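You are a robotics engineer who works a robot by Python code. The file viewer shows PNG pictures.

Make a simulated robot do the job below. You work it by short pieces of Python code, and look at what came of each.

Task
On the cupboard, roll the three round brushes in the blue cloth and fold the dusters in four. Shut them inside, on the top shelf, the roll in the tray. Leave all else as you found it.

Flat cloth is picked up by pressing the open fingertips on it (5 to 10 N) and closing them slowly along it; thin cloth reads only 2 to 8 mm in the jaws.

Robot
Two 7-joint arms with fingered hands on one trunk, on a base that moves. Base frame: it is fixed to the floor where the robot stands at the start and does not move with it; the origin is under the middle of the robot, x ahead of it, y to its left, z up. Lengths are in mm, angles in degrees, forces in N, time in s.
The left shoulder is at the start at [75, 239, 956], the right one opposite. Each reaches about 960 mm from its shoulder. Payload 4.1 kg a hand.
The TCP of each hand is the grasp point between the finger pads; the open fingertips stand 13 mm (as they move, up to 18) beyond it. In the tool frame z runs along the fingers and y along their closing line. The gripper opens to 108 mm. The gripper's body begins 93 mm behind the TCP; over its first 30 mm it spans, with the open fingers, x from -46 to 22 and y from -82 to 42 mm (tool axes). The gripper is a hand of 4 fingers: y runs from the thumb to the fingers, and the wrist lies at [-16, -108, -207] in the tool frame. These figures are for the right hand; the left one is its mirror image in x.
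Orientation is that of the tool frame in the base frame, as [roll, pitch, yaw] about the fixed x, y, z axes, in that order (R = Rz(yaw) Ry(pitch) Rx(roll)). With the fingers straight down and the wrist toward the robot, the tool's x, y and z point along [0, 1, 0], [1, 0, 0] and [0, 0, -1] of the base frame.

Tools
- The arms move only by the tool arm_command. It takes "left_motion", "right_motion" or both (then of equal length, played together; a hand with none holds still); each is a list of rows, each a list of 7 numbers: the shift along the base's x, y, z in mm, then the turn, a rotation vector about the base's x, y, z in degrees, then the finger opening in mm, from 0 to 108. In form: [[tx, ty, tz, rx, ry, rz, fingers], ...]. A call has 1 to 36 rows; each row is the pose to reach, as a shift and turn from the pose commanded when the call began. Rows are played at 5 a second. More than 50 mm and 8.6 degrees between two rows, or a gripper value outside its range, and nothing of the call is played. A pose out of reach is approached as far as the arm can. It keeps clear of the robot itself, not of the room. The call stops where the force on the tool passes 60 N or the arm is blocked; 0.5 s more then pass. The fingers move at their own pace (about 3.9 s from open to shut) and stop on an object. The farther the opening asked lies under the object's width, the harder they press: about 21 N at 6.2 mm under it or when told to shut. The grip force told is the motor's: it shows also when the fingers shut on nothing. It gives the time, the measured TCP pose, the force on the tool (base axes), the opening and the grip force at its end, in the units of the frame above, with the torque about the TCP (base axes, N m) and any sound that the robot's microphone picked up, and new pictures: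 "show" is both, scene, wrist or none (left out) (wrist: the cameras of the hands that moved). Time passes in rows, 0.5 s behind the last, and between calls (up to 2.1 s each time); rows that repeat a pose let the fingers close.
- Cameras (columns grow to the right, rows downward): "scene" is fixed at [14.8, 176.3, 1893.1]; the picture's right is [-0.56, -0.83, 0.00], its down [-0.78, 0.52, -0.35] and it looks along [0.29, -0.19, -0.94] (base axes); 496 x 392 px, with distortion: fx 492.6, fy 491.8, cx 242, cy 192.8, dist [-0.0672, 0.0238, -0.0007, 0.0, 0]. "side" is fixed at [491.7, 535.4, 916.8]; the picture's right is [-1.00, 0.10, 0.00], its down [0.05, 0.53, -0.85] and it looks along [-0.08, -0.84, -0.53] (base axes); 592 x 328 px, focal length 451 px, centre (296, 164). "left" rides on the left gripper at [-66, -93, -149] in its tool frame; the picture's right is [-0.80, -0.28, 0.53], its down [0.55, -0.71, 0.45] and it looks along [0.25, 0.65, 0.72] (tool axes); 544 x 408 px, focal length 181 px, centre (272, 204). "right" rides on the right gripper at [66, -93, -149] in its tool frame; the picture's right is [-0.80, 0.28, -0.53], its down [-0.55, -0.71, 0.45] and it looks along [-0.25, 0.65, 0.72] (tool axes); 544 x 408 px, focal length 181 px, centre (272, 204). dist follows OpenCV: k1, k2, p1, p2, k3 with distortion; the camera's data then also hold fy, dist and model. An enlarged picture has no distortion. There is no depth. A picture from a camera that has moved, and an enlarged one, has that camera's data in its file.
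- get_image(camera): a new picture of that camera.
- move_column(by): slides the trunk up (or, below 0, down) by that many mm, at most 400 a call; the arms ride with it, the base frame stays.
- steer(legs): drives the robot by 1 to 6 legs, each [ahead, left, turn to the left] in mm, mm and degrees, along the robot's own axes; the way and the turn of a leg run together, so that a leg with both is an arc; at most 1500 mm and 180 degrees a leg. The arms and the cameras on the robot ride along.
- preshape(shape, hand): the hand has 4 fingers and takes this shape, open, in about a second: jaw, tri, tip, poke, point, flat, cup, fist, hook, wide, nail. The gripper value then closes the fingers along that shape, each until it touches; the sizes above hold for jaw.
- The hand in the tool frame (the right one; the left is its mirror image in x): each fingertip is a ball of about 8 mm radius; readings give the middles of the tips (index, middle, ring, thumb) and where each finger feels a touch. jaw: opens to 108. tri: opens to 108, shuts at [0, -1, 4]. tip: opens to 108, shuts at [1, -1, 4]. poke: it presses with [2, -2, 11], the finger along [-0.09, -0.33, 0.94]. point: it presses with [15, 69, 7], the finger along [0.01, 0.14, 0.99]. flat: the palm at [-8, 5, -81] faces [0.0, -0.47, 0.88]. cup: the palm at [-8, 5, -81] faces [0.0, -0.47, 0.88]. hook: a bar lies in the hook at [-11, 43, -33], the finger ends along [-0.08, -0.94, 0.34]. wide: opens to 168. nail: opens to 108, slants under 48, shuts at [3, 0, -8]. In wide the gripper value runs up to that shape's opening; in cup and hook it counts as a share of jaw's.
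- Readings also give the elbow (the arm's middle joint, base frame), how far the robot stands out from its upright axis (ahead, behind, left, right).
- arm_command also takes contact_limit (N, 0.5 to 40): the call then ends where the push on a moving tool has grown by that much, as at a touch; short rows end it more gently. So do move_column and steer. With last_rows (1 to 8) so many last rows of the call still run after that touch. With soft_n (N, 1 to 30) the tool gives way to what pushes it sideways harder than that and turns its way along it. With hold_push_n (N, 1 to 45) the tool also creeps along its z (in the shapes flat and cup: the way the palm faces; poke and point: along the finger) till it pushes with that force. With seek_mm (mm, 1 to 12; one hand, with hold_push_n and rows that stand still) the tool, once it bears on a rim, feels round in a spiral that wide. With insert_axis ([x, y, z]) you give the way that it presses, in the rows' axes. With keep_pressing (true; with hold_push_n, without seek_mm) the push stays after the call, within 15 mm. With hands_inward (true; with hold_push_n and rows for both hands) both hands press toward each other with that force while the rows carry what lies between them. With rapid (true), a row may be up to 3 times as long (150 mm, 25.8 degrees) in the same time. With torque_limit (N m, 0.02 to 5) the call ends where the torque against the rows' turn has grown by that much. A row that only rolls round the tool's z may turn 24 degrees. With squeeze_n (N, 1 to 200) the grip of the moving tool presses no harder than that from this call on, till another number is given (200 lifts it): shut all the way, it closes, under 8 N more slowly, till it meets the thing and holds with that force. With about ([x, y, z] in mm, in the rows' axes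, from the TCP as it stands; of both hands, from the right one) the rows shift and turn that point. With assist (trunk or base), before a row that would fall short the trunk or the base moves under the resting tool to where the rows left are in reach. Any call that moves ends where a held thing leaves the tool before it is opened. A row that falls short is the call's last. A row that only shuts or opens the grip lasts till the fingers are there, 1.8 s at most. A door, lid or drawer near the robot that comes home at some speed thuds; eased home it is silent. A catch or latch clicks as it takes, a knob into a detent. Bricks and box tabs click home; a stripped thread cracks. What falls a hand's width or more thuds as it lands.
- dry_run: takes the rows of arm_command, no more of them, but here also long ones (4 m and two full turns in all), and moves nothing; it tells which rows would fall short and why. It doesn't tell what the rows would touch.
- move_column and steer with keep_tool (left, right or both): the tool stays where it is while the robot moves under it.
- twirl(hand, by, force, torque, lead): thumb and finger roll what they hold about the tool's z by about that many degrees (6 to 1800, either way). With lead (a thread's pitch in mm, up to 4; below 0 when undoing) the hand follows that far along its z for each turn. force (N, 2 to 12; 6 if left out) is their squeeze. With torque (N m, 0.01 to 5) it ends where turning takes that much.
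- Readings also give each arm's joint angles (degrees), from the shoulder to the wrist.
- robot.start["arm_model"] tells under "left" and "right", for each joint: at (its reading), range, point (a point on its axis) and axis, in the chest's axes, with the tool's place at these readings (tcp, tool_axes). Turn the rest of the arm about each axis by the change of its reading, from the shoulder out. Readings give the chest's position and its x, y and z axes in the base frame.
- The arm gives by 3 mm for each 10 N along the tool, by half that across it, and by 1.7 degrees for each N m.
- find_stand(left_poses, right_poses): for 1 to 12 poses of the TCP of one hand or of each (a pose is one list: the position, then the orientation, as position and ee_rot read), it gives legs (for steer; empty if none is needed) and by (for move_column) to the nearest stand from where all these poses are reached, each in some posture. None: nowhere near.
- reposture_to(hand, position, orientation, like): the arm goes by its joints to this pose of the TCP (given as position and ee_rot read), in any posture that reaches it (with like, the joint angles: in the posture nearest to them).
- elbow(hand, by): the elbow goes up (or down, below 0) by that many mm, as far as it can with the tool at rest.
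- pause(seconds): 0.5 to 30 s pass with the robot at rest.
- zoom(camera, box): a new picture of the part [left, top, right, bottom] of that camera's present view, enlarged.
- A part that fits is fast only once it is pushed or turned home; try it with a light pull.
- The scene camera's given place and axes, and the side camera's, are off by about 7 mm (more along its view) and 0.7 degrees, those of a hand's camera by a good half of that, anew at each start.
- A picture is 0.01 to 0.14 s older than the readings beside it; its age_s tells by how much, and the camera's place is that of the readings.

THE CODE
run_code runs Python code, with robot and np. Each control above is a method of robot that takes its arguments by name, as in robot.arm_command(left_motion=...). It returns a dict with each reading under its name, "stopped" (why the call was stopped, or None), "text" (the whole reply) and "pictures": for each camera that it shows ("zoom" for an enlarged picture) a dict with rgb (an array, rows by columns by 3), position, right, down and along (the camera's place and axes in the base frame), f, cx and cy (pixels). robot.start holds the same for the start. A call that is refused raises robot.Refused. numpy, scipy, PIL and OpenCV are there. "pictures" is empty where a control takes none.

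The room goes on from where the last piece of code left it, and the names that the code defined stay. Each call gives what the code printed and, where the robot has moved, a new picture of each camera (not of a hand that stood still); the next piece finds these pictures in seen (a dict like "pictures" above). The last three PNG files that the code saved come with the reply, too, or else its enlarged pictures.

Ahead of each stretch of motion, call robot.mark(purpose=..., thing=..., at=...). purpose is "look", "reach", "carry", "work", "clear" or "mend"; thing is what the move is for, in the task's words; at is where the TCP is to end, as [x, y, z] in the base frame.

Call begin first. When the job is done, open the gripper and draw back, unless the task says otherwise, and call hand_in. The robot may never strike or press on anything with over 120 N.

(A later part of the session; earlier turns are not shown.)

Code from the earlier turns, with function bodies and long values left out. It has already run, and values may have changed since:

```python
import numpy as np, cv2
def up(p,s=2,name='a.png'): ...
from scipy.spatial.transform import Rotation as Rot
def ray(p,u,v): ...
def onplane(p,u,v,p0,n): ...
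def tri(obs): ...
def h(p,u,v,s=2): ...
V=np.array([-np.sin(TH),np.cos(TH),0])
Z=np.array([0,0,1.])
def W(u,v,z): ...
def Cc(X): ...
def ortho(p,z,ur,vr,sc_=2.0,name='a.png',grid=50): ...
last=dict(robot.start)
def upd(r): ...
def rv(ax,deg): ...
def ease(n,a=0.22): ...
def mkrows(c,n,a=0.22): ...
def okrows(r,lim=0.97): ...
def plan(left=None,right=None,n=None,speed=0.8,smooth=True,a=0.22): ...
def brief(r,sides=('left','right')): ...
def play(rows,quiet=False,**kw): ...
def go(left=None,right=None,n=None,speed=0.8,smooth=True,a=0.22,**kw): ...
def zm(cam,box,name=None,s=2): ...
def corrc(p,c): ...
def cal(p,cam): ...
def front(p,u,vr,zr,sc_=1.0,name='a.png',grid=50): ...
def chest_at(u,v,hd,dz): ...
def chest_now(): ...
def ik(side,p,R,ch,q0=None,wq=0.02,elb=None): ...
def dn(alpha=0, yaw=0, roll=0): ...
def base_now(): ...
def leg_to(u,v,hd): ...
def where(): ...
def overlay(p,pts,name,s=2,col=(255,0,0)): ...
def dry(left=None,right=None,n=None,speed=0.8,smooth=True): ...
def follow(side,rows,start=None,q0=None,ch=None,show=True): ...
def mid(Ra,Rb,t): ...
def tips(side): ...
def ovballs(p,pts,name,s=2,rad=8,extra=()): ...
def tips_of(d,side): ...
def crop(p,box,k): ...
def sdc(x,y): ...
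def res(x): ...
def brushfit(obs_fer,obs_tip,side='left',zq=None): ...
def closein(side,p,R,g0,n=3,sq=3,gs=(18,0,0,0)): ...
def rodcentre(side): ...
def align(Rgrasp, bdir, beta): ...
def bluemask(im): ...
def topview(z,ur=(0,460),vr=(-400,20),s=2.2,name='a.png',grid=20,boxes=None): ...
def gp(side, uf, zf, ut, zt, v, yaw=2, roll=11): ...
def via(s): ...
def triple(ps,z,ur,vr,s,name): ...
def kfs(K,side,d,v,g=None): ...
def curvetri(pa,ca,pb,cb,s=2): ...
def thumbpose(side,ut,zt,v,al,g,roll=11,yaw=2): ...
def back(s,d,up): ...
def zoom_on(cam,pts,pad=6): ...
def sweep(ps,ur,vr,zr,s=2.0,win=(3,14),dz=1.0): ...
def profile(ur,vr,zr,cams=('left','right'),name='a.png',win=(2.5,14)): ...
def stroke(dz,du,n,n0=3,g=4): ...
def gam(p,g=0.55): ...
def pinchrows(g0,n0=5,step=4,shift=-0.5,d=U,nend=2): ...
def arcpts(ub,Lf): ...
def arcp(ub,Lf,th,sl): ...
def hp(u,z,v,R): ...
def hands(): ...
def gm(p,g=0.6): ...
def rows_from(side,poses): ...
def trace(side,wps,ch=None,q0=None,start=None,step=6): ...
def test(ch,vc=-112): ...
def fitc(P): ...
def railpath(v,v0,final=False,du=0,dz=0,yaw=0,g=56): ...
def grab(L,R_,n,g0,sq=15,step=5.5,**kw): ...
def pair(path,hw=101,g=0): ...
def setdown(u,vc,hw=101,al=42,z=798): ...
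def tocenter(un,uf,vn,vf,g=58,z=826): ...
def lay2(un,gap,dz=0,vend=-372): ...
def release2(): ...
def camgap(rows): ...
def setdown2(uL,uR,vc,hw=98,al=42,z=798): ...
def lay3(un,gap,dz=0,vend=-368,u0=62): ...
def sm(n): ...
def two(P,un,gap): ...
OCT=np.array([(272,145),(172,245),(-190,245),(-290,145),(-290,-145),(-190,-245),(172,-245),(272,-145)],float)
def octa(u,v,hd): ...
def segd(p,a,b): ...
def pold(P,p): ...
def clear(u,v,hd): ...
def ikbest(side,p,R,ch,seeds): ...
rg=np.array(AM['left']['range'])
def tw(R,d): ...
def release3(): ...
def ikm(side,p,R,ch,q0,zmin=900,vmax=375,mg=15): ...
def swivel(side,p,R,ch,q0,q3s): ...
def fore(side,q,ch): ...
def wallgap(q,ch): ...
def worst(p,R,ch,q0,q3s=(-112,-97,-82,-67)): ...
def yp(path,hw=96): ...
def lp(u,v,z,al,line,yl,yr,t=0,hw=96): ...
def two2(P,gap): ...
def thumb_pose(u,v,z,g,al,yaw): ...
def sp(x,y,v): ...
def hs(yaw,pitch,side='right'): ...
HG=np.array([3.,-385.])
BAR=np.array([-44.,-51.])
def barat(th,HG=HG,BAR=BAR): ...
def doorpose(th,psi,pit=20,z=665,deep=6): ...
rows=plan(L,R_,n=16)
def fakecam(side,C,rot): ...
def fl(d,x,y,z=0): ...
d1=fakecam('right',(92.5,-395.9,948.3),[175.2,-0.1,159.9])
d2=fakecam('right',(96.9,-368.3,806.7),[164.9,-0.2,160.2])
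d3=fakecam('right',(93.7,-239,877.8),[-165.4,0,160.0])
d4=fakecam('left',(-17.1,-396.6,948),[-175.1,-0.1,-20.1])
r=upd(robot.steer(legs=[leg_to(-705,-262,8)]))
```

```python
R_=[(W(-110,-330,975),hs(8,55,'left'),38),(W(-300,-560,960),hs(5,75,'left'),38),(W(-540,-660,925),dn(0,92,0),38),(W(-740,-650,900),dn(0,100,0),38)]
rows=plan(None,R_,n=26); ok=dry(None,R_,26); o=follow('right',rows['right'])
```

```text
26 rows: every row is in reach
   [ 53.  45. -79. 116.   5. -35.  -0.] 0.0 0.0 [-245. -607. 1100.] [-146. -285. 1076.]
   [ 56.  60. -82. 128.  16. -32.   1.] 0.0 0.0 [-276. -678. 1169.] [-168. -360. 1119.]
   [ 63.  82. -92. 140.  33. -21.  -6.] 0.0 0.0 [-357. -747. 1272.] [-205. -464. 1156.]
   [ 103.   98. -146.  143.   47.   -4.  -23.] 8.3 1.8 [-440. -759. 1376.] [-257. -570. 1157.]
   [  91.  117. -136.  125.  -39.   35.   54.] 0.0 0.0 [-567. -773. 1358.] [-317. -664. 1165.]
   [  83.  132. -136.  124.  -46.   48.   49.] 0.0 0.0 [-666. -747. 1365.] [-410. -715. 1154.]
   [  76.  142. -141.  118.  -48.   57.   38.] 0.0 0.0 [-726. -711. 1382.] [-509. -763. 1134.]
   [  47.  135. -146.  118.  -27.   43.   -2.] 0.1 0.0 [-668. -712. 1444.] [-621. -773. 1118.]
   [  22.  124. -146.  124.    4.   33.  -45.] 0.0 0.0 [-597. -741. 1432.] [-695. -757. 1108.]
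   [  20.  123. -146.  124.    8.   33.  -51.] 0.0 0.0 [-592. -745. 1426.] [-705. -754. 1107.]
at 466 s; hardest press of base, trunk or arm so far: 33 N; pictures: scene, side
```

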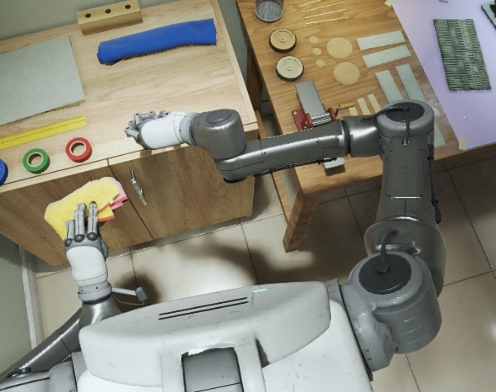

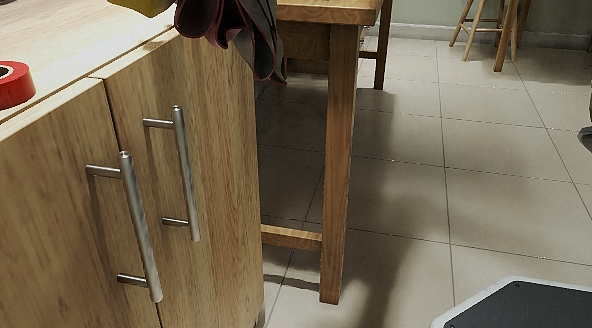

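```python
R_=[(W(-120,-240,915),hs(8,48,'left'),38),(W(-290,-380,790),hs(5,68,'left'),38),(W(-480,-530,670),dn(0,92,0),38),(W(-700,-600,620),rv(V,8)*dn(8,100,0),38)]
rows=plan(None,R_,n=24); ok=dry(None,R_,24); o=follow('right',rows['right'])
```

```text
24 rows: every row is in reach
   [ 52.  44. -79. 116.   4. -36.  -0.] 0.0 0.0 [-247. -605. 1093.] [-152. -282. 1072.]
   [ 48.  55. -82. 130.   6. -38.   2.] 0.0 0.0 [-288. -667. 1115.] [-207. -340. 1080.]
   [ 39.  68. -85. 139.   6. -34.   3.] 0.0 0.0 [-362. -729. 1136.] [-273. -412. 1060.]
   [ 26.  76. -87. 137.   1. -24.   2.] 0.0 0.0 [-437. -763. 1146.] [-330. -478. 1001.]
   [ 15.  82. -89. 129.   1. -10.   1.] 0.0 0.0 [-491. -781. 1171.] [-384. -554.  944.]
   [ 10.  84. -95. 118.   3.   3.  -1.] 0.0 0.0 [-515. -785. 1178.] [-441. -625.  888.]
   [  0.  82. -98. 106.   3.  16.  -8.] 0.0 0.0 [-548. -784. 1163.] [-528. -680.  842.]
   [  -6.   79. -101.   94.    3.   28.  -15.] 0.0 0.0 [-577. -778. 1142.] [-610. -721.  810.]
   [  -8.   77. -102.   91.    3.   31.  -17.] 0.0 0.0 [-587. -775. 1135.] [-634. -731.  803.]
at 466 s; hardest press of base, trunk or arm so far: 33 N; pictures: scene, side
```

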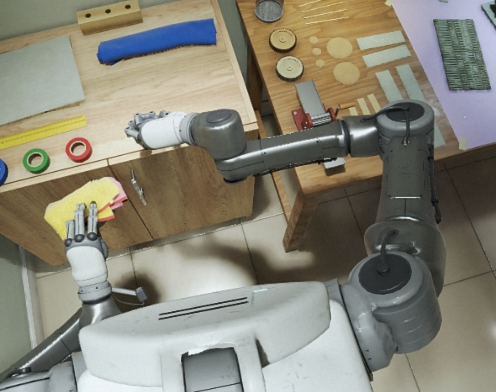

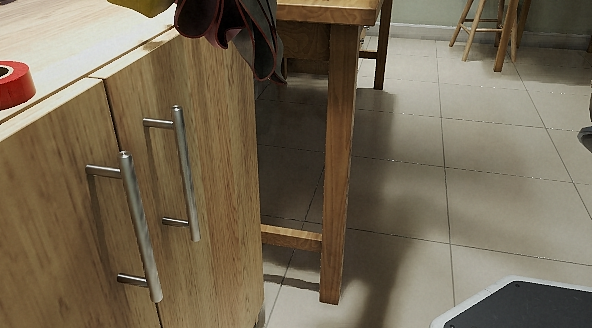

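```python
robot.mark(purpose='look',thing='what blocks the base behind, before opening the door',at=W(-700,-600,620).tolist())
r=play(rows)
pl,pr=hands(); up(pr,2,'a.png')
```

```text
t 472.5 stopped None
right C [-699.7 -599.6  619.8] rot [170.4, -7.9, 170.1] F [-2.1, -0.6, -1.2] w 37.0 gf 0.1 q [-8.1, 77.3, -101.6, 90.8, 3.0, 30.7, -16.7] elb [-588.  -775.8 1135. ]
  | right joints allow a turn about the tool's z of: [170.0, -70.0]
  | hardest press of base, trunk or arm so far: 33 N
  | stops so far: 5
at 473 s; hardest press of base, trunk or arm so far: 33 N; pictures: scene, right, side, a.png
```

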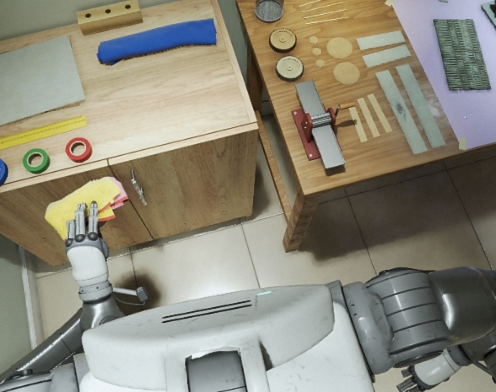

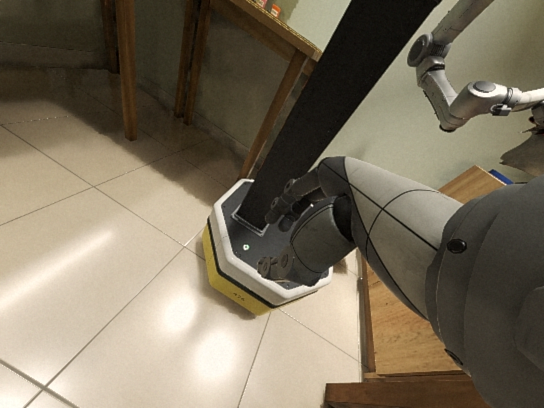

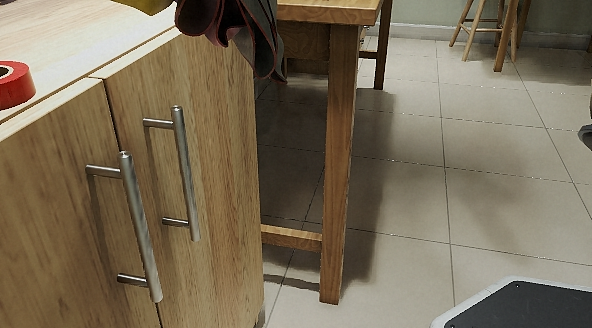

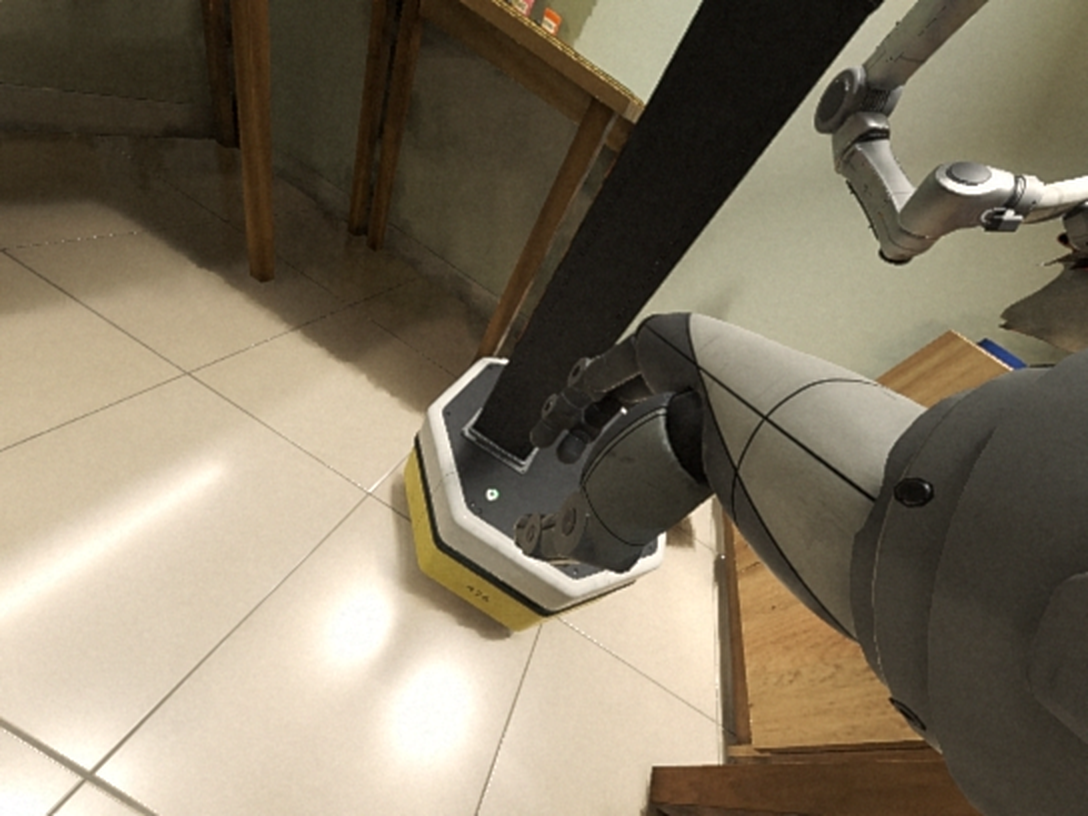

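```python
print(where())
```

```text
base C [-625.6 -172.3 1245.8] hd 0.8 [-22.5, 210.5, -19.3]
None
at 473 s; hardest press of base, trunk or arm so far: 33 N; pictures: none, as the robot has not moved
```

```python
up(pr,2,'a.png')
for nm,(x,y) in dict(far=(378,248),o1=(358,232),o2=(262,278),o3=(228,143),near_hid=(482,357)).items():
    print(nm,Cc(onplane(*h(pr,x,y),W(0,0,0),Z)).round())
print(Cc(pr['position']))
ortho(pr,0,(-2000,0),(-1300,700),0.45,'b.png',100)
sc=robot.get_image(camera='scene')['pictures']['scene']; up(sc,2,'c.png')
```

```text
far [-1565.   451.    -0.]
o1 [-1667.   464.     0.]
o2 [-1565.   -15.     0.]
o3 [-2255.   462.     0.]
near_hid [-975.  256.    0.]
[-725.5 -728.8  761.9]
at 475 s; hardest press of base, trunk or arm so far: 33 N; pictures: a.png, b.png, c.png
```

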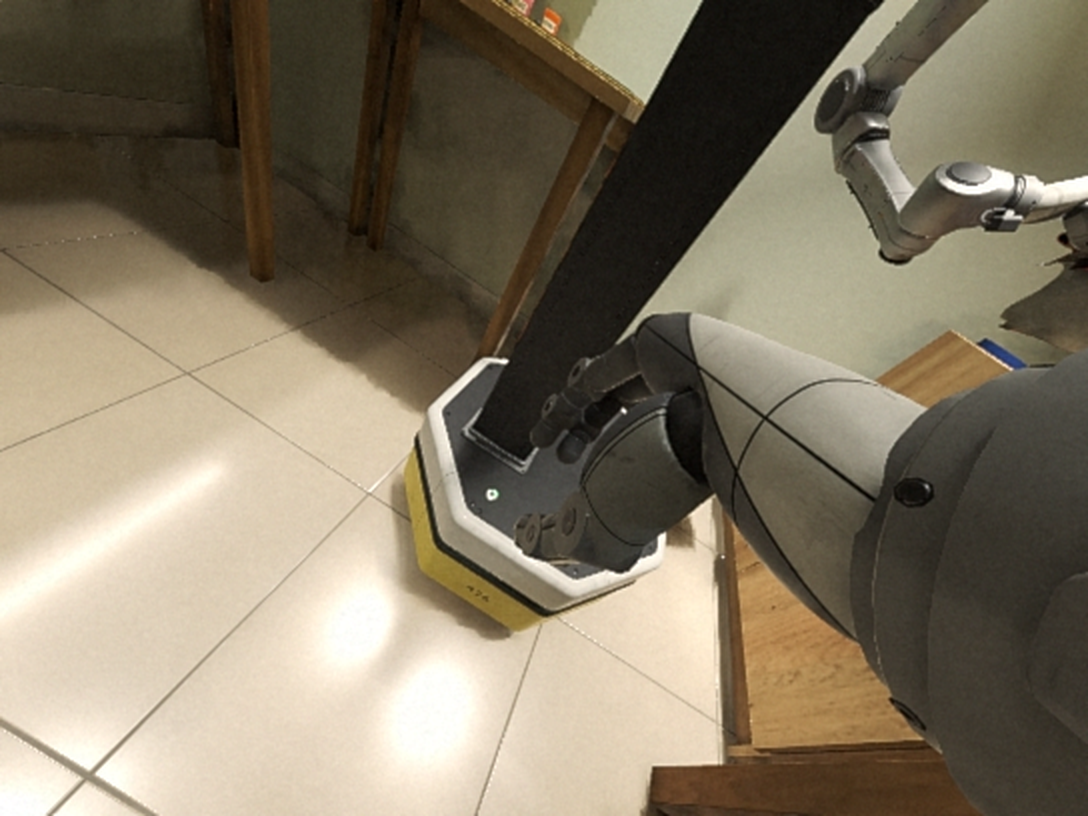

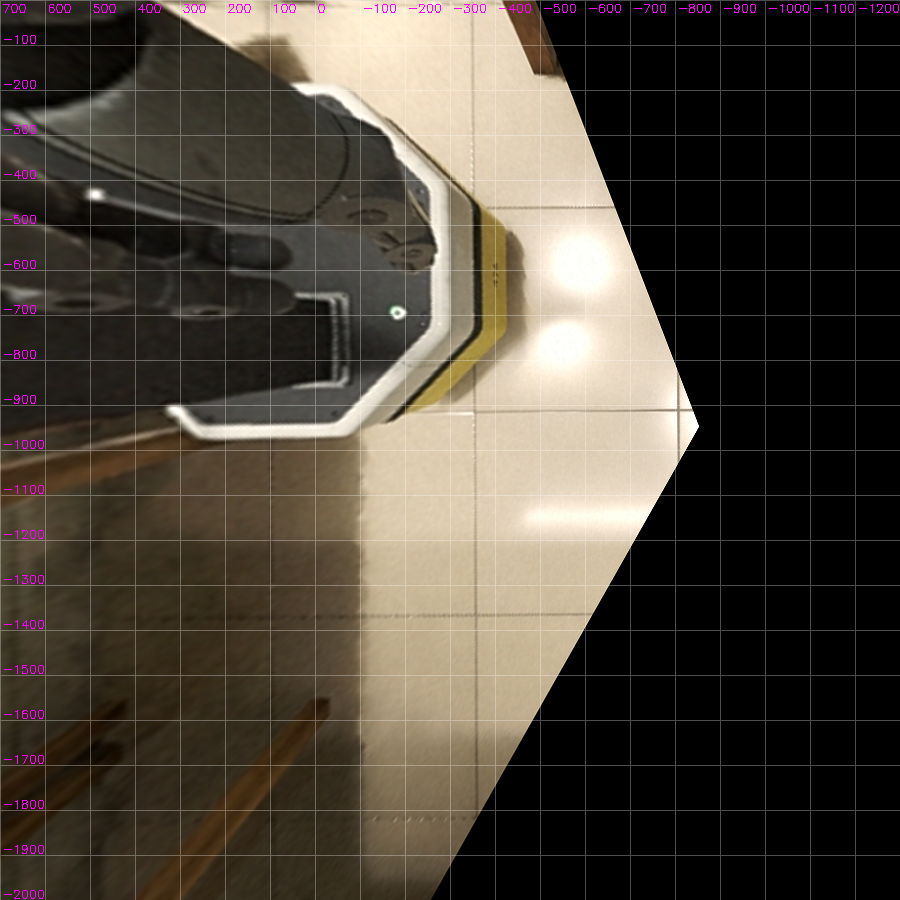

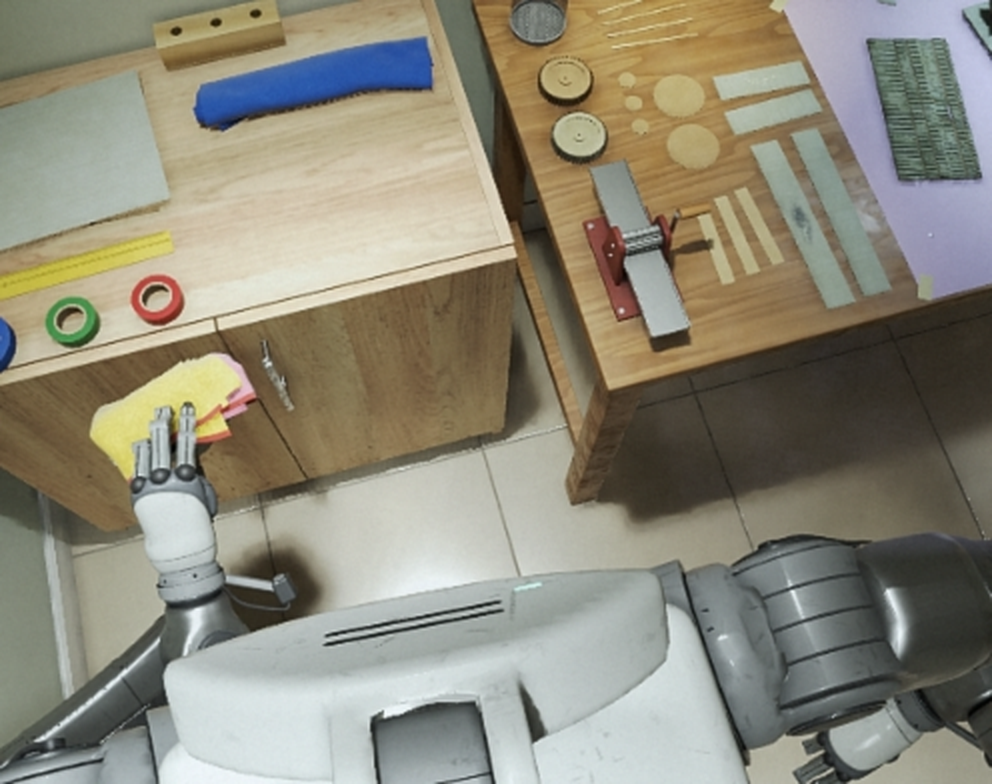

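```python
for (x,y) in [(590,108),(612,116),(545,200),(566,205),(490,325),(505,330)]:
    o,d=ray(*h(pr,x,y)); 
    print((x,y),[Cc(onplane(*h(pr,x,y),W(0,v,0),V)).round() for v in(-37,0,30)])
for (x,y) in [(250,277),(274,277),(262,281),(640,105),(636,120),(470,0),(430,0)]:
    print((x,y),Cc(onplane(*h(pr,x,y),W(0,0,0),Z)).round(),[Cc(onplane(*h(pr,x,y),W(0,v,0),V)).round() for v in(-60,-30)])
ortho(cal(sc,'scene'),0,(-1300,500),(-1900,700),0.4,'b.png',100)
print(OCT, Cc(last['right_elbow']), last.get('stands out'), [k for k in last.keys()])
```

```text
(590, 108) [array([-914.,  -37.,  739.]), array([-924.,   -0.,  738.]), array([-932.,   30.,  737.])]
(612, 116) [array([-878.,  -37.,  746.]), array([-887.,    0.,  745.]), array([-893.,   30.,  745.])]
(545, 200) [array([-919.,  -37.,  596.]), array([-929.,    0.,  587.]), array([-937.,   30.,  580.])]
(566, 205) [array([-881.,  -37.,  609.]), array([-890.,    0.,  601.]), array([-896.,   30.,  594.])]
(490, 325) [array([-915.,  -37.,  315.]), array([-925.,   -0.,  291.]), array([-934.,   30.,  272.])]
(505, 330) [array([-880.,  -37.,  327.]), array([-888.,    0.,  303.]), array([-895.,   30.,  285.])]
(250, 277) [-1580.   -37.     0.] [array([-1551.,   -60.,    25.]), array([-1588.,   -30.,    -8.])]
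(274, 277) [-1558.    15.     0.] [array([-1474.,   -60.,    77.]), array([-1508.,   -30.,    46.])]
(262, 281) [-1555.   -24.     0.] [array([-1513.,   -60.,    39.]), array([-1548.,   -30.,     6.])]
(640, 105) [  6239. -39806.      0.] [array([-845.,  -60.,  775.]), array([-850.,  -30.,  776.])]
(636, 120) [-29617. 168555.      0.] [array([-840.,  -60.,  759.]), array([-845.,  -30.,  759.])]
(470, 0) [-282936.  467723.      -0.] [array([-1128.,   -60.,   761.]), array([-1147.,   -30.,   761.])]
(430, 0) [-13567.  17817.      0.] [array([-1189.,   -60.,   734.]), array([-1209.,   -30.,   733.])]
[[ 272.  145.]
 [ 172.  245.]
 [-190.  245.]
 [-290.  145.]
 [-290. -145.]
 [-190. -245.]
 [ 172. -245.]
 [ 272. -145.]] [-588.  -775.8 1135. ] [470.0, 290.0, 590.0, 670.0] ['stopped', 'text', 'time_s', 'left_position', 'left_ee_rot', 'left_wrist_force', 'left_wrist_torque', 'left_gripper_width', 'left_finger_force', 'left_shape', 'left_fingertips', 'left_joint angles', 'left_elbow', 'right_position', 'right_ee_rot', 'right_wrist_force', 'right_wrist_torque', 'right_gripper_width', 'right_finger_force', 'right_shape', 'right_fingertips', 'right_joint angles', 'right_elbow', 'trunk travel left (down, up)', 'robot x, y, heading', 'stands out', 'chest position', 'chest axes', 'pictures', 'arm_model', "right joints allow a turn about the tool's z of", "left joints allow a turn about the tool's z of", 'left_mean force', 'left_touch', 'right_mean force', 'stopped in row 13 (left hand)', 'the right forearm leant on something, up to 31 N', 'stops so far', 'stopped in row 7 (right hand)', 'the right forearm leant on something, up to 14 N', 'stopped in row 5 (right hand)', 'right_touch', 'stopped in row 8 (right hand)', 'stopped in leg 1', 'the left forearm leant on something, up to 29 N',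 'the left forearm leant on something, up to 33 N', 'hardest press of base, trunk or arm so far']
at 475 s; hardest press of base, trunk or arm so far: 33 N; pictures: b.png
```

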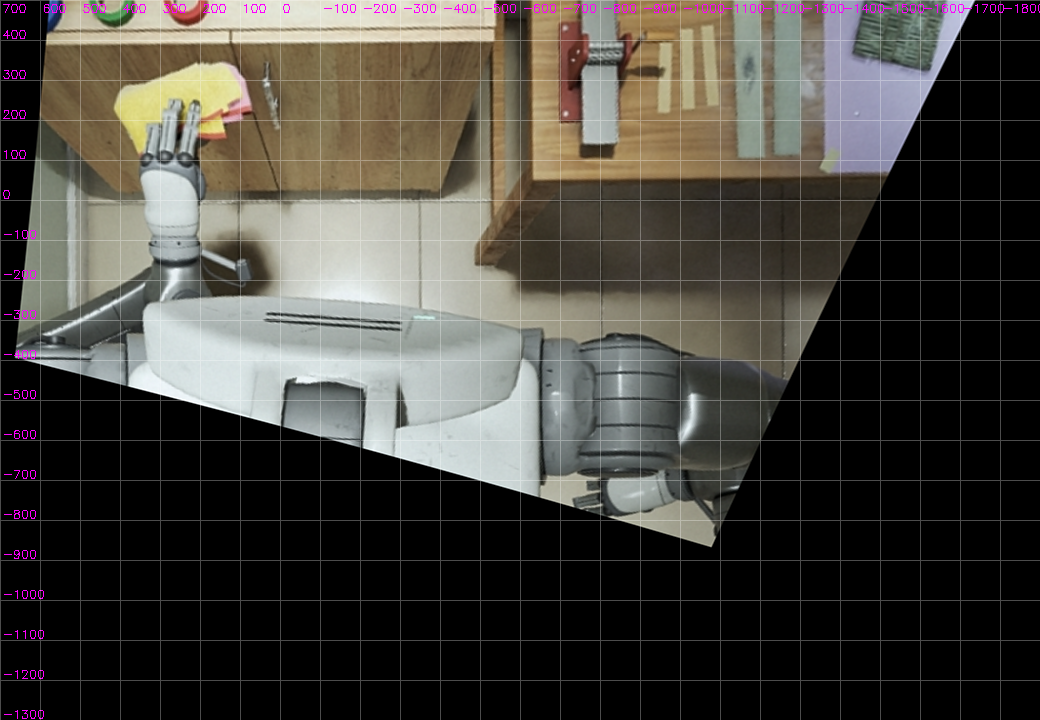

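```python
OCT=np.array([[272,110],[110,260],[-110,260],[-272,110],[-272,-110],[-110,-260],[110,-260],[272,-110]],float)
def clr(u,v,hd,th=None):
    P=octa(u,v,hd); d=dict(leg=round(pold(P,(-882,-36))),leg2=round(pold(P,(-920,-36))),sweep=round(pold(P,HG)-385),bin=round(pold(P,(-455,266))-120))
    if th is not None:
        a=np.radians(th); d['door']=round(min(pold(P,HG+np.array([-np.sin(a),np.cos(a)])*r+np.array([np.cos(a),np.sin(a)])*11) for r in np.linspace(100,383,15)))
    return d
for s in [(-625.6,-172.3,0.8),(-695,-297,0),(-695,-297,5),(-695,-280,8),(-690,-270,10),(-700,-290,12)]: print(s,clr(*s))
sched=[(0,5),(20,10),(40,18),(60,27),(80,37),(98,48)]
for st in [(-695,-285,8,170),(-695,-285,8,60),(-695,-285,8,-50)]:
    ch=chest_at(*st); print(st); q=None
    p,R,_=doorpose(0,5,30)
    best=sorted([ikm('right',p,R,ch,q0,zmin=600) for q0 in([0,50,-50,60,0,0,0],[0,60,-90,80,-60,30,0],[-30,60,-30,60,60,-30,-60],[-30,40,-100,60,100,30,60],[-8,77,-102,91,3,31,-17])],key=lambda x:(x[0]>2,-x[1]))
    for b in best: print('   ',b)
    trace('right',[doorpose(t,ps,30) for t,ps in sched[1:]],ch,best[0][2],(p,R))
print(rg)
```

```text
(-625.6, -172.3, 0.8) {'leg': 10, 'leg2': 36, 'sweep': -14, 'bin': 68}
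(-695, -297, 0) {'leg': 53, 'leg2': 79, 'sweep': 41, 'bin': 210}
(-695, -297, 5) {'leg': 48, 'leg2': 76, 'sweep': 32, 'bin': 212}
(-695, -280, 8) {'leg': 34, 'leg2': 63, 'sweep': 30, 'bin': 200}
(-690, -270, 10) {'leg': 29, 'leg2': 59, 'sweep': 25, 'bin': 192}
(-700, -290, 12) {'leg': 30, 'leg2': 61, 'sweep': 31, 'bin': 218}
(-695, -285, 8, 170)
    (0.0, 31, array([ 39.,   8., -69.,  67., -28., -26.,   6.]), array([-340., -473.,  833.]))
    (0.0, 28, array([ 35.,   5., -63.,  67., -25., -25.,  -5.]), array([-363., -464.,  816.]))
    (0.0, 27, array([ 33.,   4., -60.,  67., -23., -25., -11.]), array([-375., -458.,  810.]))
    (0.0, 15, array([ 23.,  -8., -40.,  69., -10., -26., -50.]), array([-444., -405.,  786.]))
    (24.3, 1, array([ 42.,  10., -60.,  74., 163.,  30., 171.]), array([-315., -479.,  854.]))
   r [-150.  -86.  662.] [ 30.  17. -76.  89. -30. -35.   3.] err 0 el [-375. -548.  807.] wr [-300. -223.  779.]
   r [-243. -158.  662.] [ 23.  30. -80. 106. -35. -33.   1.] err 0 el [-414. -644.  810.] wr [-372. -314.  779.]
   r [-305. -256.  662.] [ 12.  46. -77. 115. -44. -17.   2.] err 0 el [-472. -751.  849.] wr [-408. -431.  779.]
   r [-330. -370.  662.] [ -5.  59. -58. 115. -44.  12.  -6.] err 0 el [-560. -825.  905.] wr [-401. -560.  779.]
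   r [-318. -474.  662.] [ -8.  68. -48. 106. -35.  38. -16.] err 0 el [-565. -858.  960.] wr [-352. -674.  779.]
(-695, -285, 8, 60)
    (0.0, 39, array([ 49.,  16., -74.,  86., -10., -42.,   2.]), array([-280., -501.,  780.]))
    (0.0, 39, array([ 50.,  16., -75.,  86., -11., -42.,   3.]), array([-278., -501.,  783.]))
    (0.0, 37, array([ 46.,  14., -70.,  86., -10., -42.,  -4.]), array([-294., -496.,  764.]))
    (0.0, 21, array([ 29.,  -2., -45.,  87.,  -5., -43., -44.]), array([-399., -431.,  690.]))
    (52.2, 1, array([ 46.,  14., -59.,  89., 163.,  43., 171.]), array([-294., -496.,  764.]))
   r [-150.  -86.  662.] [ 42.  22. -79. 107. -16. -51.   0.] err 0 el [-308. -558.  754.] wr [-300. -223.  779.]
   r [-243. -158.  662.] [ 35.  34. -85. 124. -22. -49.  -2.] err 0 el [-343. -647.  751.] wr [-372. -314.  779.]
   r [-305. -256.  662.] [ 26.  53. -86. 135. -31. -34.  -3.] err 0 el [-400. -765.  796.] wr [-408. -431.  779.]
   r [-330. -370.  662.] [  6.  73. -66. 134. -36.  -0.  -3.] err 0 el [-506. -861.  880.] wr [-401. -560.  779.]
   r [-318. -474.  662.] [ -8.  84. -47. 123. -24.  31. -16.] err 0 el [-546. -888.  950.] wr [-352. -674.  779.]
(-695, -285, 8, -50)
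    (0.0, 45, array([ 62.,  22., -75.,  99.,   2., -52.,   2.]), array([-230., -509.,  749.]))
    (0.0, 43, array([ 59.,  20., -72.,  99.,   3., -53.,  -2.]), array([-238., -506.,  732.]))
    (0.0, 28, array([ 42.,   5., -49.,  98.,   2., -58., -34.]), array([-324., -450.,  630.]))
    (0.0, 5, array([  62.,   21.,  -55.,   94., -159.,   52.,  157.]), array([-225., -508.,  758.]))
    (66.0, 1, array([ 28., -22., -16.,  95., 163.,  60., 106.]), array([-442., -323.,  604.]))
   r [-150.  -86.  662.] [ 56.  26. -79. 119.  -3. -62.   3.] err 0 el [-246. -551.  724.] wr [-300. -223.  779.]
   r [-243. -158.  662.] [ 49.  36. -85. 138. -10. -64.   0.] err 0 el [-273. -629.  713.] wr [-372. -314.  779.]
   r [-305. -256.  662.] [  97.   44. -146.  143.  -52.  -64.   62.] err 7.7 el [-206. -597.  988.] wr [-400. -433.  773.]
   r [-330. -370.  662.] [  93.   78. -146.  142.  -90.  -31.   77.] err 8.1 el [-328. -787. 1010.] wr [-401. -560.  780.]
   r [-318. -474.  662.] [ 107.   98. -146.  135. -163.  -31.  150.] err 9.3 el [-445. -846. 1041.] wr [-352. -671.  769.]
[[ -66.  170.]
 [ -23.  147.]
 [-147.  147.]
 [   2.  144.]
 [-164.  164.]
 [-115.  115.]
 [-172.  172.]]
at 475 s; hardest press of base, trunk or arm so far: 33 N; pictures: none, as the robot has not moved
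```

```python
p,R,_=doorpose(0,5,30)
robot.mark(purpose='reach',thing='right cupboard door handle',at=p.round().tolist())
lg=leg_to(-695,-297,2); print(lg)
r=upd(robot.steer(legs=[lg])); brief(r); where()
if not r['stopped']:
    r=upd(robot.move_column(by=-120,keep_tool='left')); brief(r); where()
```

```text
[-72.4, -122.9, 1.19]
t 476.5 stopped None
left C [-253.   -92.9  952.5] rot [102.3, -0.2, 69.2] F [-4.4, 0.2, 0.3] w 0.0 gf 20.1 q [-0.1, 48.1, -58.5, 114.0, -101.9, -70.0, 121.7] elb [-628.1  213.7  970. ]
right C [-760.9 -724.9  619.9] rot [170.4, -7.9, 171.3] F [-0.3, -0.9, -1.7] w 37.0 gf 0.2 q [-8.1, 77.3, -101.6, 90.8, 3.0, 30.7, -16.7] elb [-645.5 -898.7 1135. ]
  | hardest press of base, trunk or arm so far: 33 N
  | stops so far: 5
base C [-695.4 -295.9 1245.8] hd 2.0 [-132.9, 114.0, -17.7]
t 479.1 stopped None
left C [-253.2  -93.   953.1] rot [102.3, -0.3, 69.3] F [-3.7, 0.2, -0.5] w 0.0 gf 19.9 q [1.6, 51.1, -53.7, 133.0, -89.3, -65.1, 103.5] elb [-615.5  228.8  868. ]
right C [-761.  -725.3  500.2] rot [170.4, -7.9, 171.3] F [0.1, 0.8, -1.0] w 37.0 gf 0.1 q [-8.1, 77.1, -101.6, 90.5, 3.1, 30.8, -16.7] elb [-645.5 -898.7 1015. ]
  | hardest press of base, trunk or arm so far: 33 N
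  | stops so far: 5
base C [-695.7 -296.1 1127.4] hd 2.0 [-132.9, 114.1, -17.7]
at 479 s; hardest press of base, trunk or arm so far: 33 N; pictures: scene, right, left, side
```

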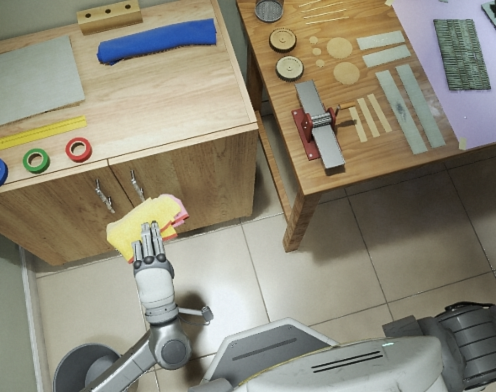

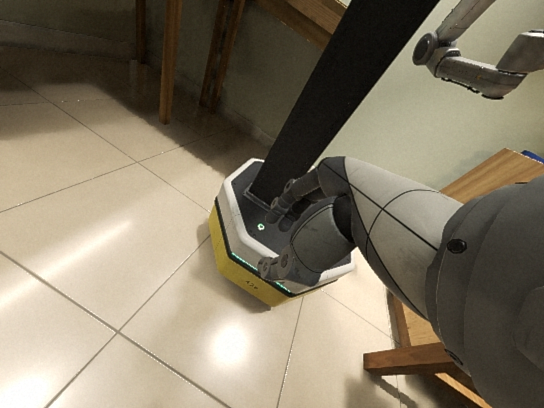

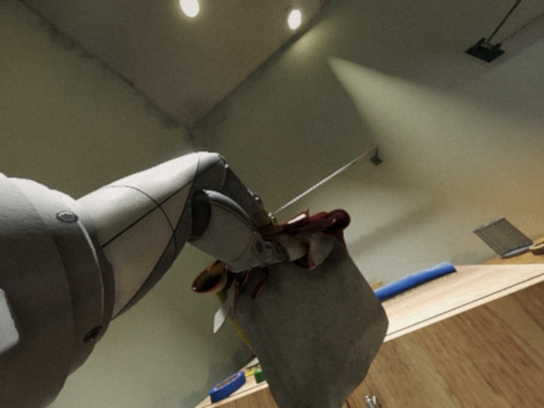

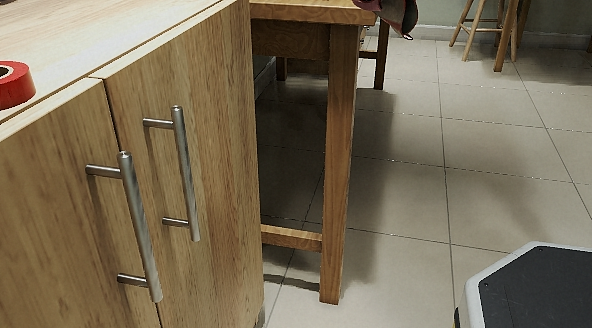

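```python
p,R,_=doorpose(0,5,30)
pre=p-R.apply([0,0,65])
print(Cc(p),Cc(pre))
Rw=[(W(-520,-640,570),hs(8,72,'left'),38),(W(-290,-330,680),hs(8,45,'left'),38),(pre,R,38)]
Lw=[(W(-245,110,965),dn(78,6),0)]
rows=plan(Lw,Rw); print(len(rows['left']))
o=follow('right',rows['right']); o2=follow('left',rows['left'])
dry(Lw,Rw)
```

```text
[-38.8 -50.5 662. ] [-94.9 -55.5 694.5]
29
   [  -8.   78. -100.   93.    3.   29.  -17.] 0.0 0.0 [-644. -901. 1020.] [-685. -851.  688.]
   [-10.  82. -92. 104.   5.  21. -20.] 0.0 0.0 [-643. -908. 1046.] [-640. -821.  718.]
   [-17.  83. -74. 116.   7.   9. -25.] 0.0 0.0 [-656. -909. 1058.] [-578. -775.  757.]
   [-17.  80. -63. 124.   6.  -1. -25.] 0.0 0.0 [-656. -905. 1040.] [-519. -727.  787.]
   [-10.  72. -62. 132.   2. -16. -23.] 0.0 0.0 [-639. -888.  981.] [-475. -642.  817.]
   [ -0.  55. -65. 135.  -2. -34. -24.] 0.0 0.0 [-598. -830.  885.] [-440. -535.  837.]
   [  9.  38. -67. 127.  -6. -43. -26.] 0.0 0.0 [-540. -739.  813.] [-397. -434.  837.]
   [ 17.  22. -67. 112.  -9. -45. -26.] 0.0 0.0 [-484. -639.  782.] [-343. -336.  831.]
   [ 24.   8. -64.  93. -13. -40. -25.] 0.0 0.0 [-445. -538.  782.] [-291. -241.  821.]
   [ 28.  -1. -62.  78. -18. -34. -24.] 0.0 0.0 [-431. -475.  794.] [-260. -186.  813.]
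   [ 29.  -3. -61.  76. -19. -33. -24.] 0.0 0.0 [-429. -466.  797.] [-256. -178.  812.]
   [  2.  51. -53. 133. -89. -65. 104.] 0.0 0.0 [-617.  230.  870.] [-478.  -71.  892.]
   [  1.  54. -52. 133. -89. -66. 106.] 0.0 0.0 [-622.  241.  883.] [-478.  -57.  892.]
   [ -1.  58. -50. 133. -88. -67. 110.] 0.0 0.0 [-630.  258.  904.] [-477.  -37.  894.]
   [ -2.  62. -48. 133. -88. -68. 114.] 0.0 0.0 [-637.  273.  927.] [-476.  -15.  895.]
   [ -4.  66. -46. 132. -87. -69. 118.] 0.0 0.0 [-644.  286.  951.] [-475.    6.  896.]
   [ -6.  70. -44. 131. -86. -70. 122.] 0.0 0.0 [-651.  297.  975.] [-474.   27.  898.]
   [ -7.  74. -42. 130. -86. -71. 127.] 0.0 0.0 [-656.  306.  999.] [-473.   48.  899.]
   [ -9.  77. -40. 129. -85. -73. 131.] 0.0 0.0 [-661.  314. 1022.] [-472.   69.  900.]
   [-11.  80. -39. 127. -84. -74. 135.] 0.0 0.0 [-664.  319. 1044.] [-471.   89.  901.]
   [-12.  82. -38. 126. -84. -75. 138.] 0.0 0.0 [-665.  321. 1056.] [-470.  101.  902.]
   [-12.  82. -38. 126. -84. -75. 138.] 0.0 0.0 [-665.  322. 1058.] [-470.  103.  902.]
29 rows: every row is in reach
at 479 s; hardest press of base, trunk or arm so far: 33 N; pictures: scene, side
```

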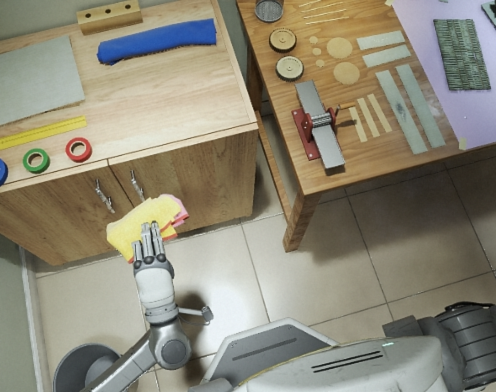

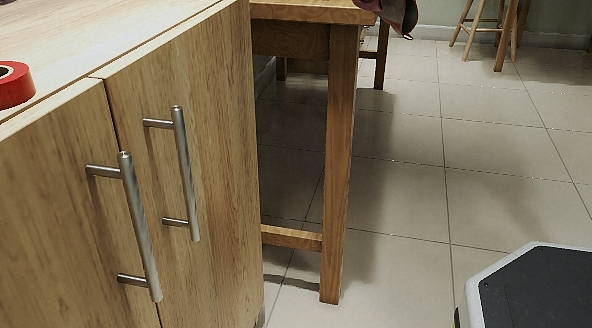

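```python
r=play(rows); print(last['right_fingertips'], tips('right'))
pl,pr=hands(); up(pr,2,'a.png'); zm('side',(60,40,360,260),'b.png',1.6)
```

```text
t 486.4 stopped None
left C [-244.7  111.7  964. ] rot [101.9, -0.1, 75.8] F [-4.2, -0.6, -0.5] w 0.0 gf 19.7 q [-12.4, 83.0, -37.7, 126.4, -84.0, -75.1, 137.9] elb [-665.7  323.4 1059. ]
right C [-94.6 -55.1 694.3] rot [-180.0, 59.9, 165.2] F [-2.9, 0.7, -8.0] w 37.0 gf 0.1 q [29.4, -1.4, -62.4, 77.1, -18.9, -33.5, -21.8] elb [-423.7 -471.7  797. ]
  | left joints allow a turn about the tool's z of: [160.0, -90.0]
  | right joints allow a turn about the tool's z of: [10.0, -110.0]
  | hardest press of base, trunk or arm so far: 33 N
  | stops so far: 5
[[8.4, 26.0, 5.6], [-9.2, 27.2, 5.5], [-26.4, -7.6, -59.7], [-3.1, -28.1, 2.5]] [array([521.5, 162.7, 684.2]), array([530.2, 161.6, 699.5]), array([475.1, 140.2, 747.1]), array([510.6, 109.6, 695.7])]
at 486 s; hardest press of base, trunk or arm so far: 33 N; pictures: scene, right, left, side, a.png, b.png
```

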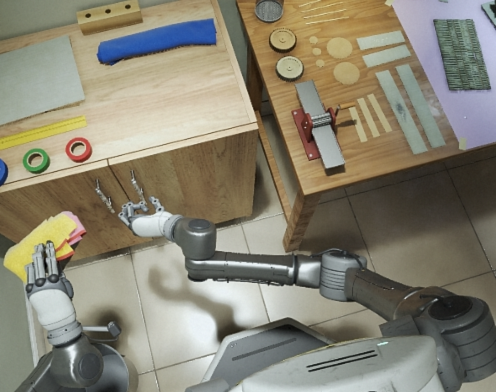

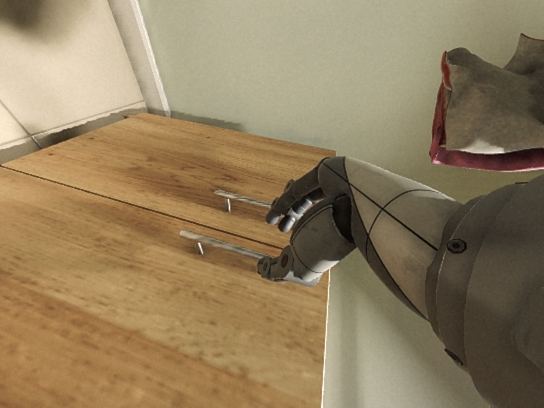

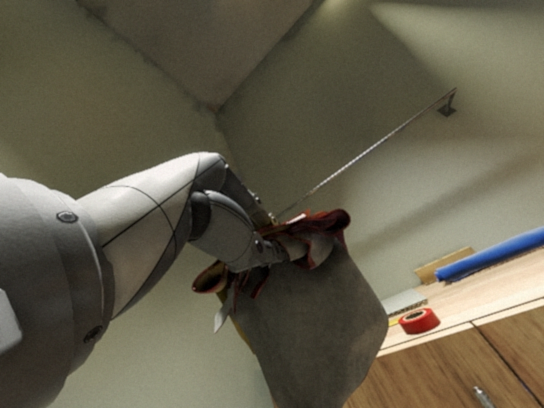

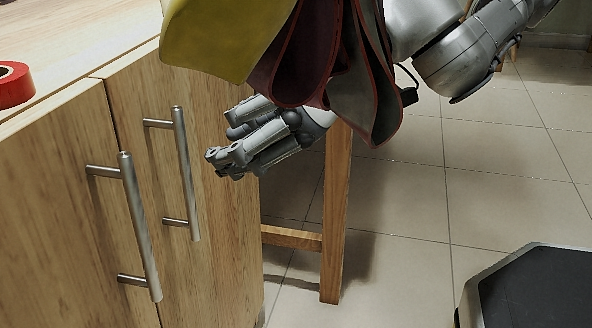

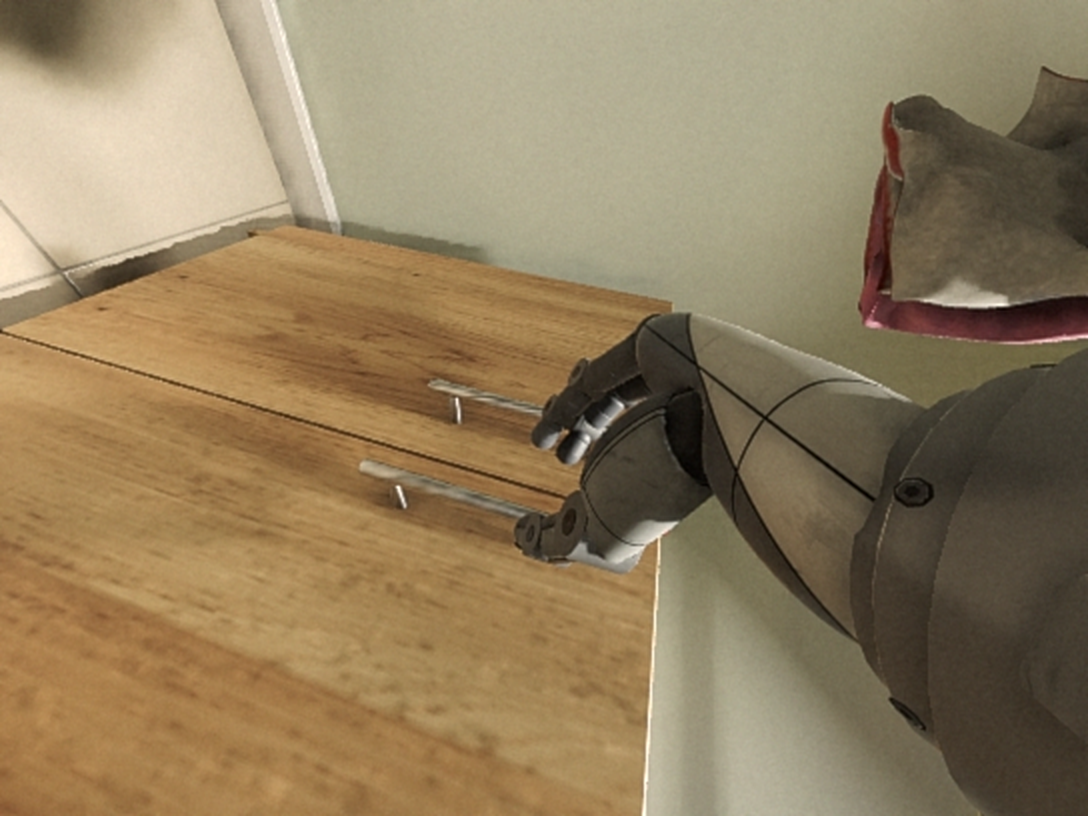

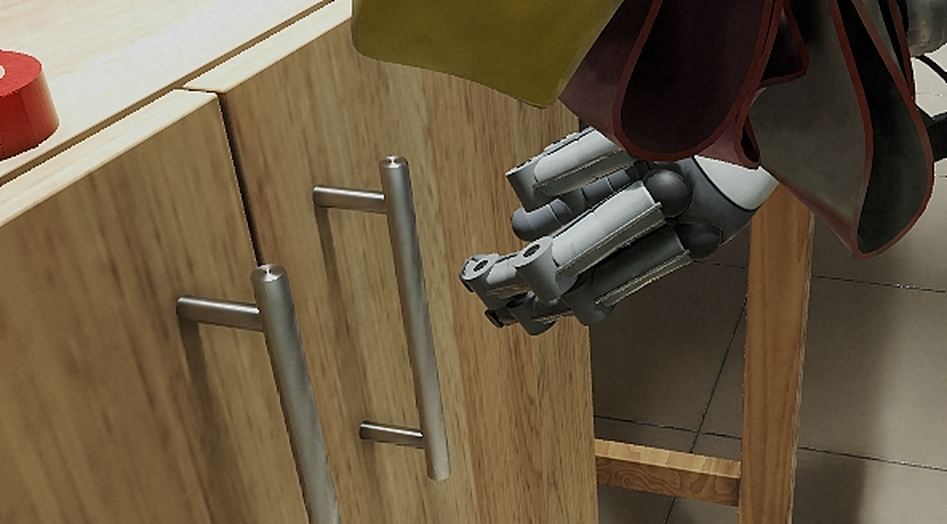

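```python
ps=cal(robot.get_image(camera='side')['pictures']['side'],'side'); sc=cal(robot.get_image(camera='scene')['pictures']['scene'],'scene')
zs=cal(zm('side',(60,40,360,260)),'side'); print(zs['rgb'].shape)
a=tri([h(pr,362,466),h(zs,439,477,1.6)]); print('bottom',a if not isinstance(a,tuple) else (Cc(a[0]),a[1:]))
a=tri([h(pr,403,506),h(zs,362,432,1.6)]); print('post foot',a if not isinstance(a,tuple) else (Cc(a[0]),a[1:]))
a=tri([h(pr,430,385),h(ps,156,299,1)]); print('left bottom',a if not isinstance(a,tuple) else (Cc(a[0]),a[1:]))
print(BAR,HG)
```

```text
(328, 592, 3)
bottom (array([-43.3, -50.1, 564.4]), ([0.4, 0.4],))
post foot (array([ -5.1, -49.6, 586.8]), ([1.4, 1.4],))
left bottom (array([-43.6,  42.7, 564.9]), ([0.1, 0.1],))
[-44. -51.] [   3. -385.]
at 486 s; hardest press of base, trunk or arm so far: 33 N; pictures: 837_zoom.png
```

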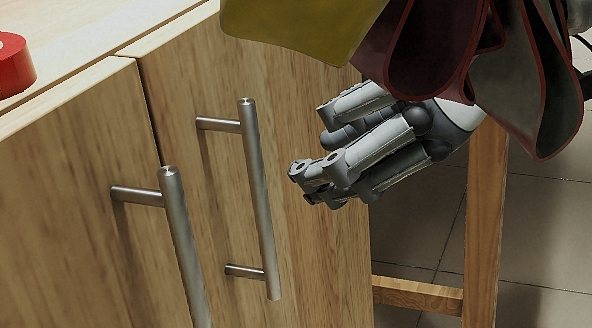

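```python
BAR=np.array([-43.5,-50.3])
def barat(th,HG=HG,BAR=BAR):
    a=np.radians(th); d=BAR-HG; return HG+np.array([d[0]*np.cos(a)-d[1]*np.sin(a),d[0]*np.sin(a)+d[1]*np.cos(a)])
p,R,_=doorpose(0,5,24,z=662,deep=7)
r=go(right=[(p,R,38)],n=6,contact_limit=10)
if not r['stopped']:
    r=play({'right':np.array([[0,0,0,0,0,0,0.]]*2)},squeeze_n=14)
print(last['right_fingertips'],last.get('right_touch'))
zz=zm('side',(60,40,360,260),'b.png',1.6)
```

```text
t 489.6 stopped None
right C [-37.1 -49.7 658.3] rot [-180.0, 66.2, 164.8] F [3.1, 0.4, 0.8] w 37.0 gf 0.0 q [34.6, -4.7, -59.4, 52.1, -51.3, -15.1, 9.5] elb [-399.7 -443.8  818. ]
  | right joints allow a turn about the tool's z of: [0.0, -80.0]
  | hardest press of base, trunk or arm so far: 33 N
  | stops so far: 5
t 492.1 stopped None
right C [-36.1 -50.6 658.2] rot [-180.0, 66.2, 164.8] F [6.1, -2.5, 0.4] w 1.3 gf 13.6 q [34.6, -4.7, -59.3, 52.0, -51.5, -14.9, 9.5] elb [-399.7 -443.8  818. ]
  | left_mean force: [-4.02, -0.13, -0.96]
  | right_mean force: [3.89, -0.69, 0.59]
  | right_touch: [[10.2, 5.0, -4.3], -, -, -]
  | right joints allow a turn about the tool's z of: [0.0, -80.0]
  | hardest press of base, trunk or arm so far: 33 N
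  | stops so far: 5
[[8.8, 6.8, 3.2], [-8.8, -0.3, 2.5], [-27.4, -6.2, -67.7], [2.5, -5.9, 2.6]] [[10.2, 5.0, -4.3], None, None, None]
at 492 s; hardest press of base, trunk or arm so far: 33 N; pictures: scene, right, side, b.png
```

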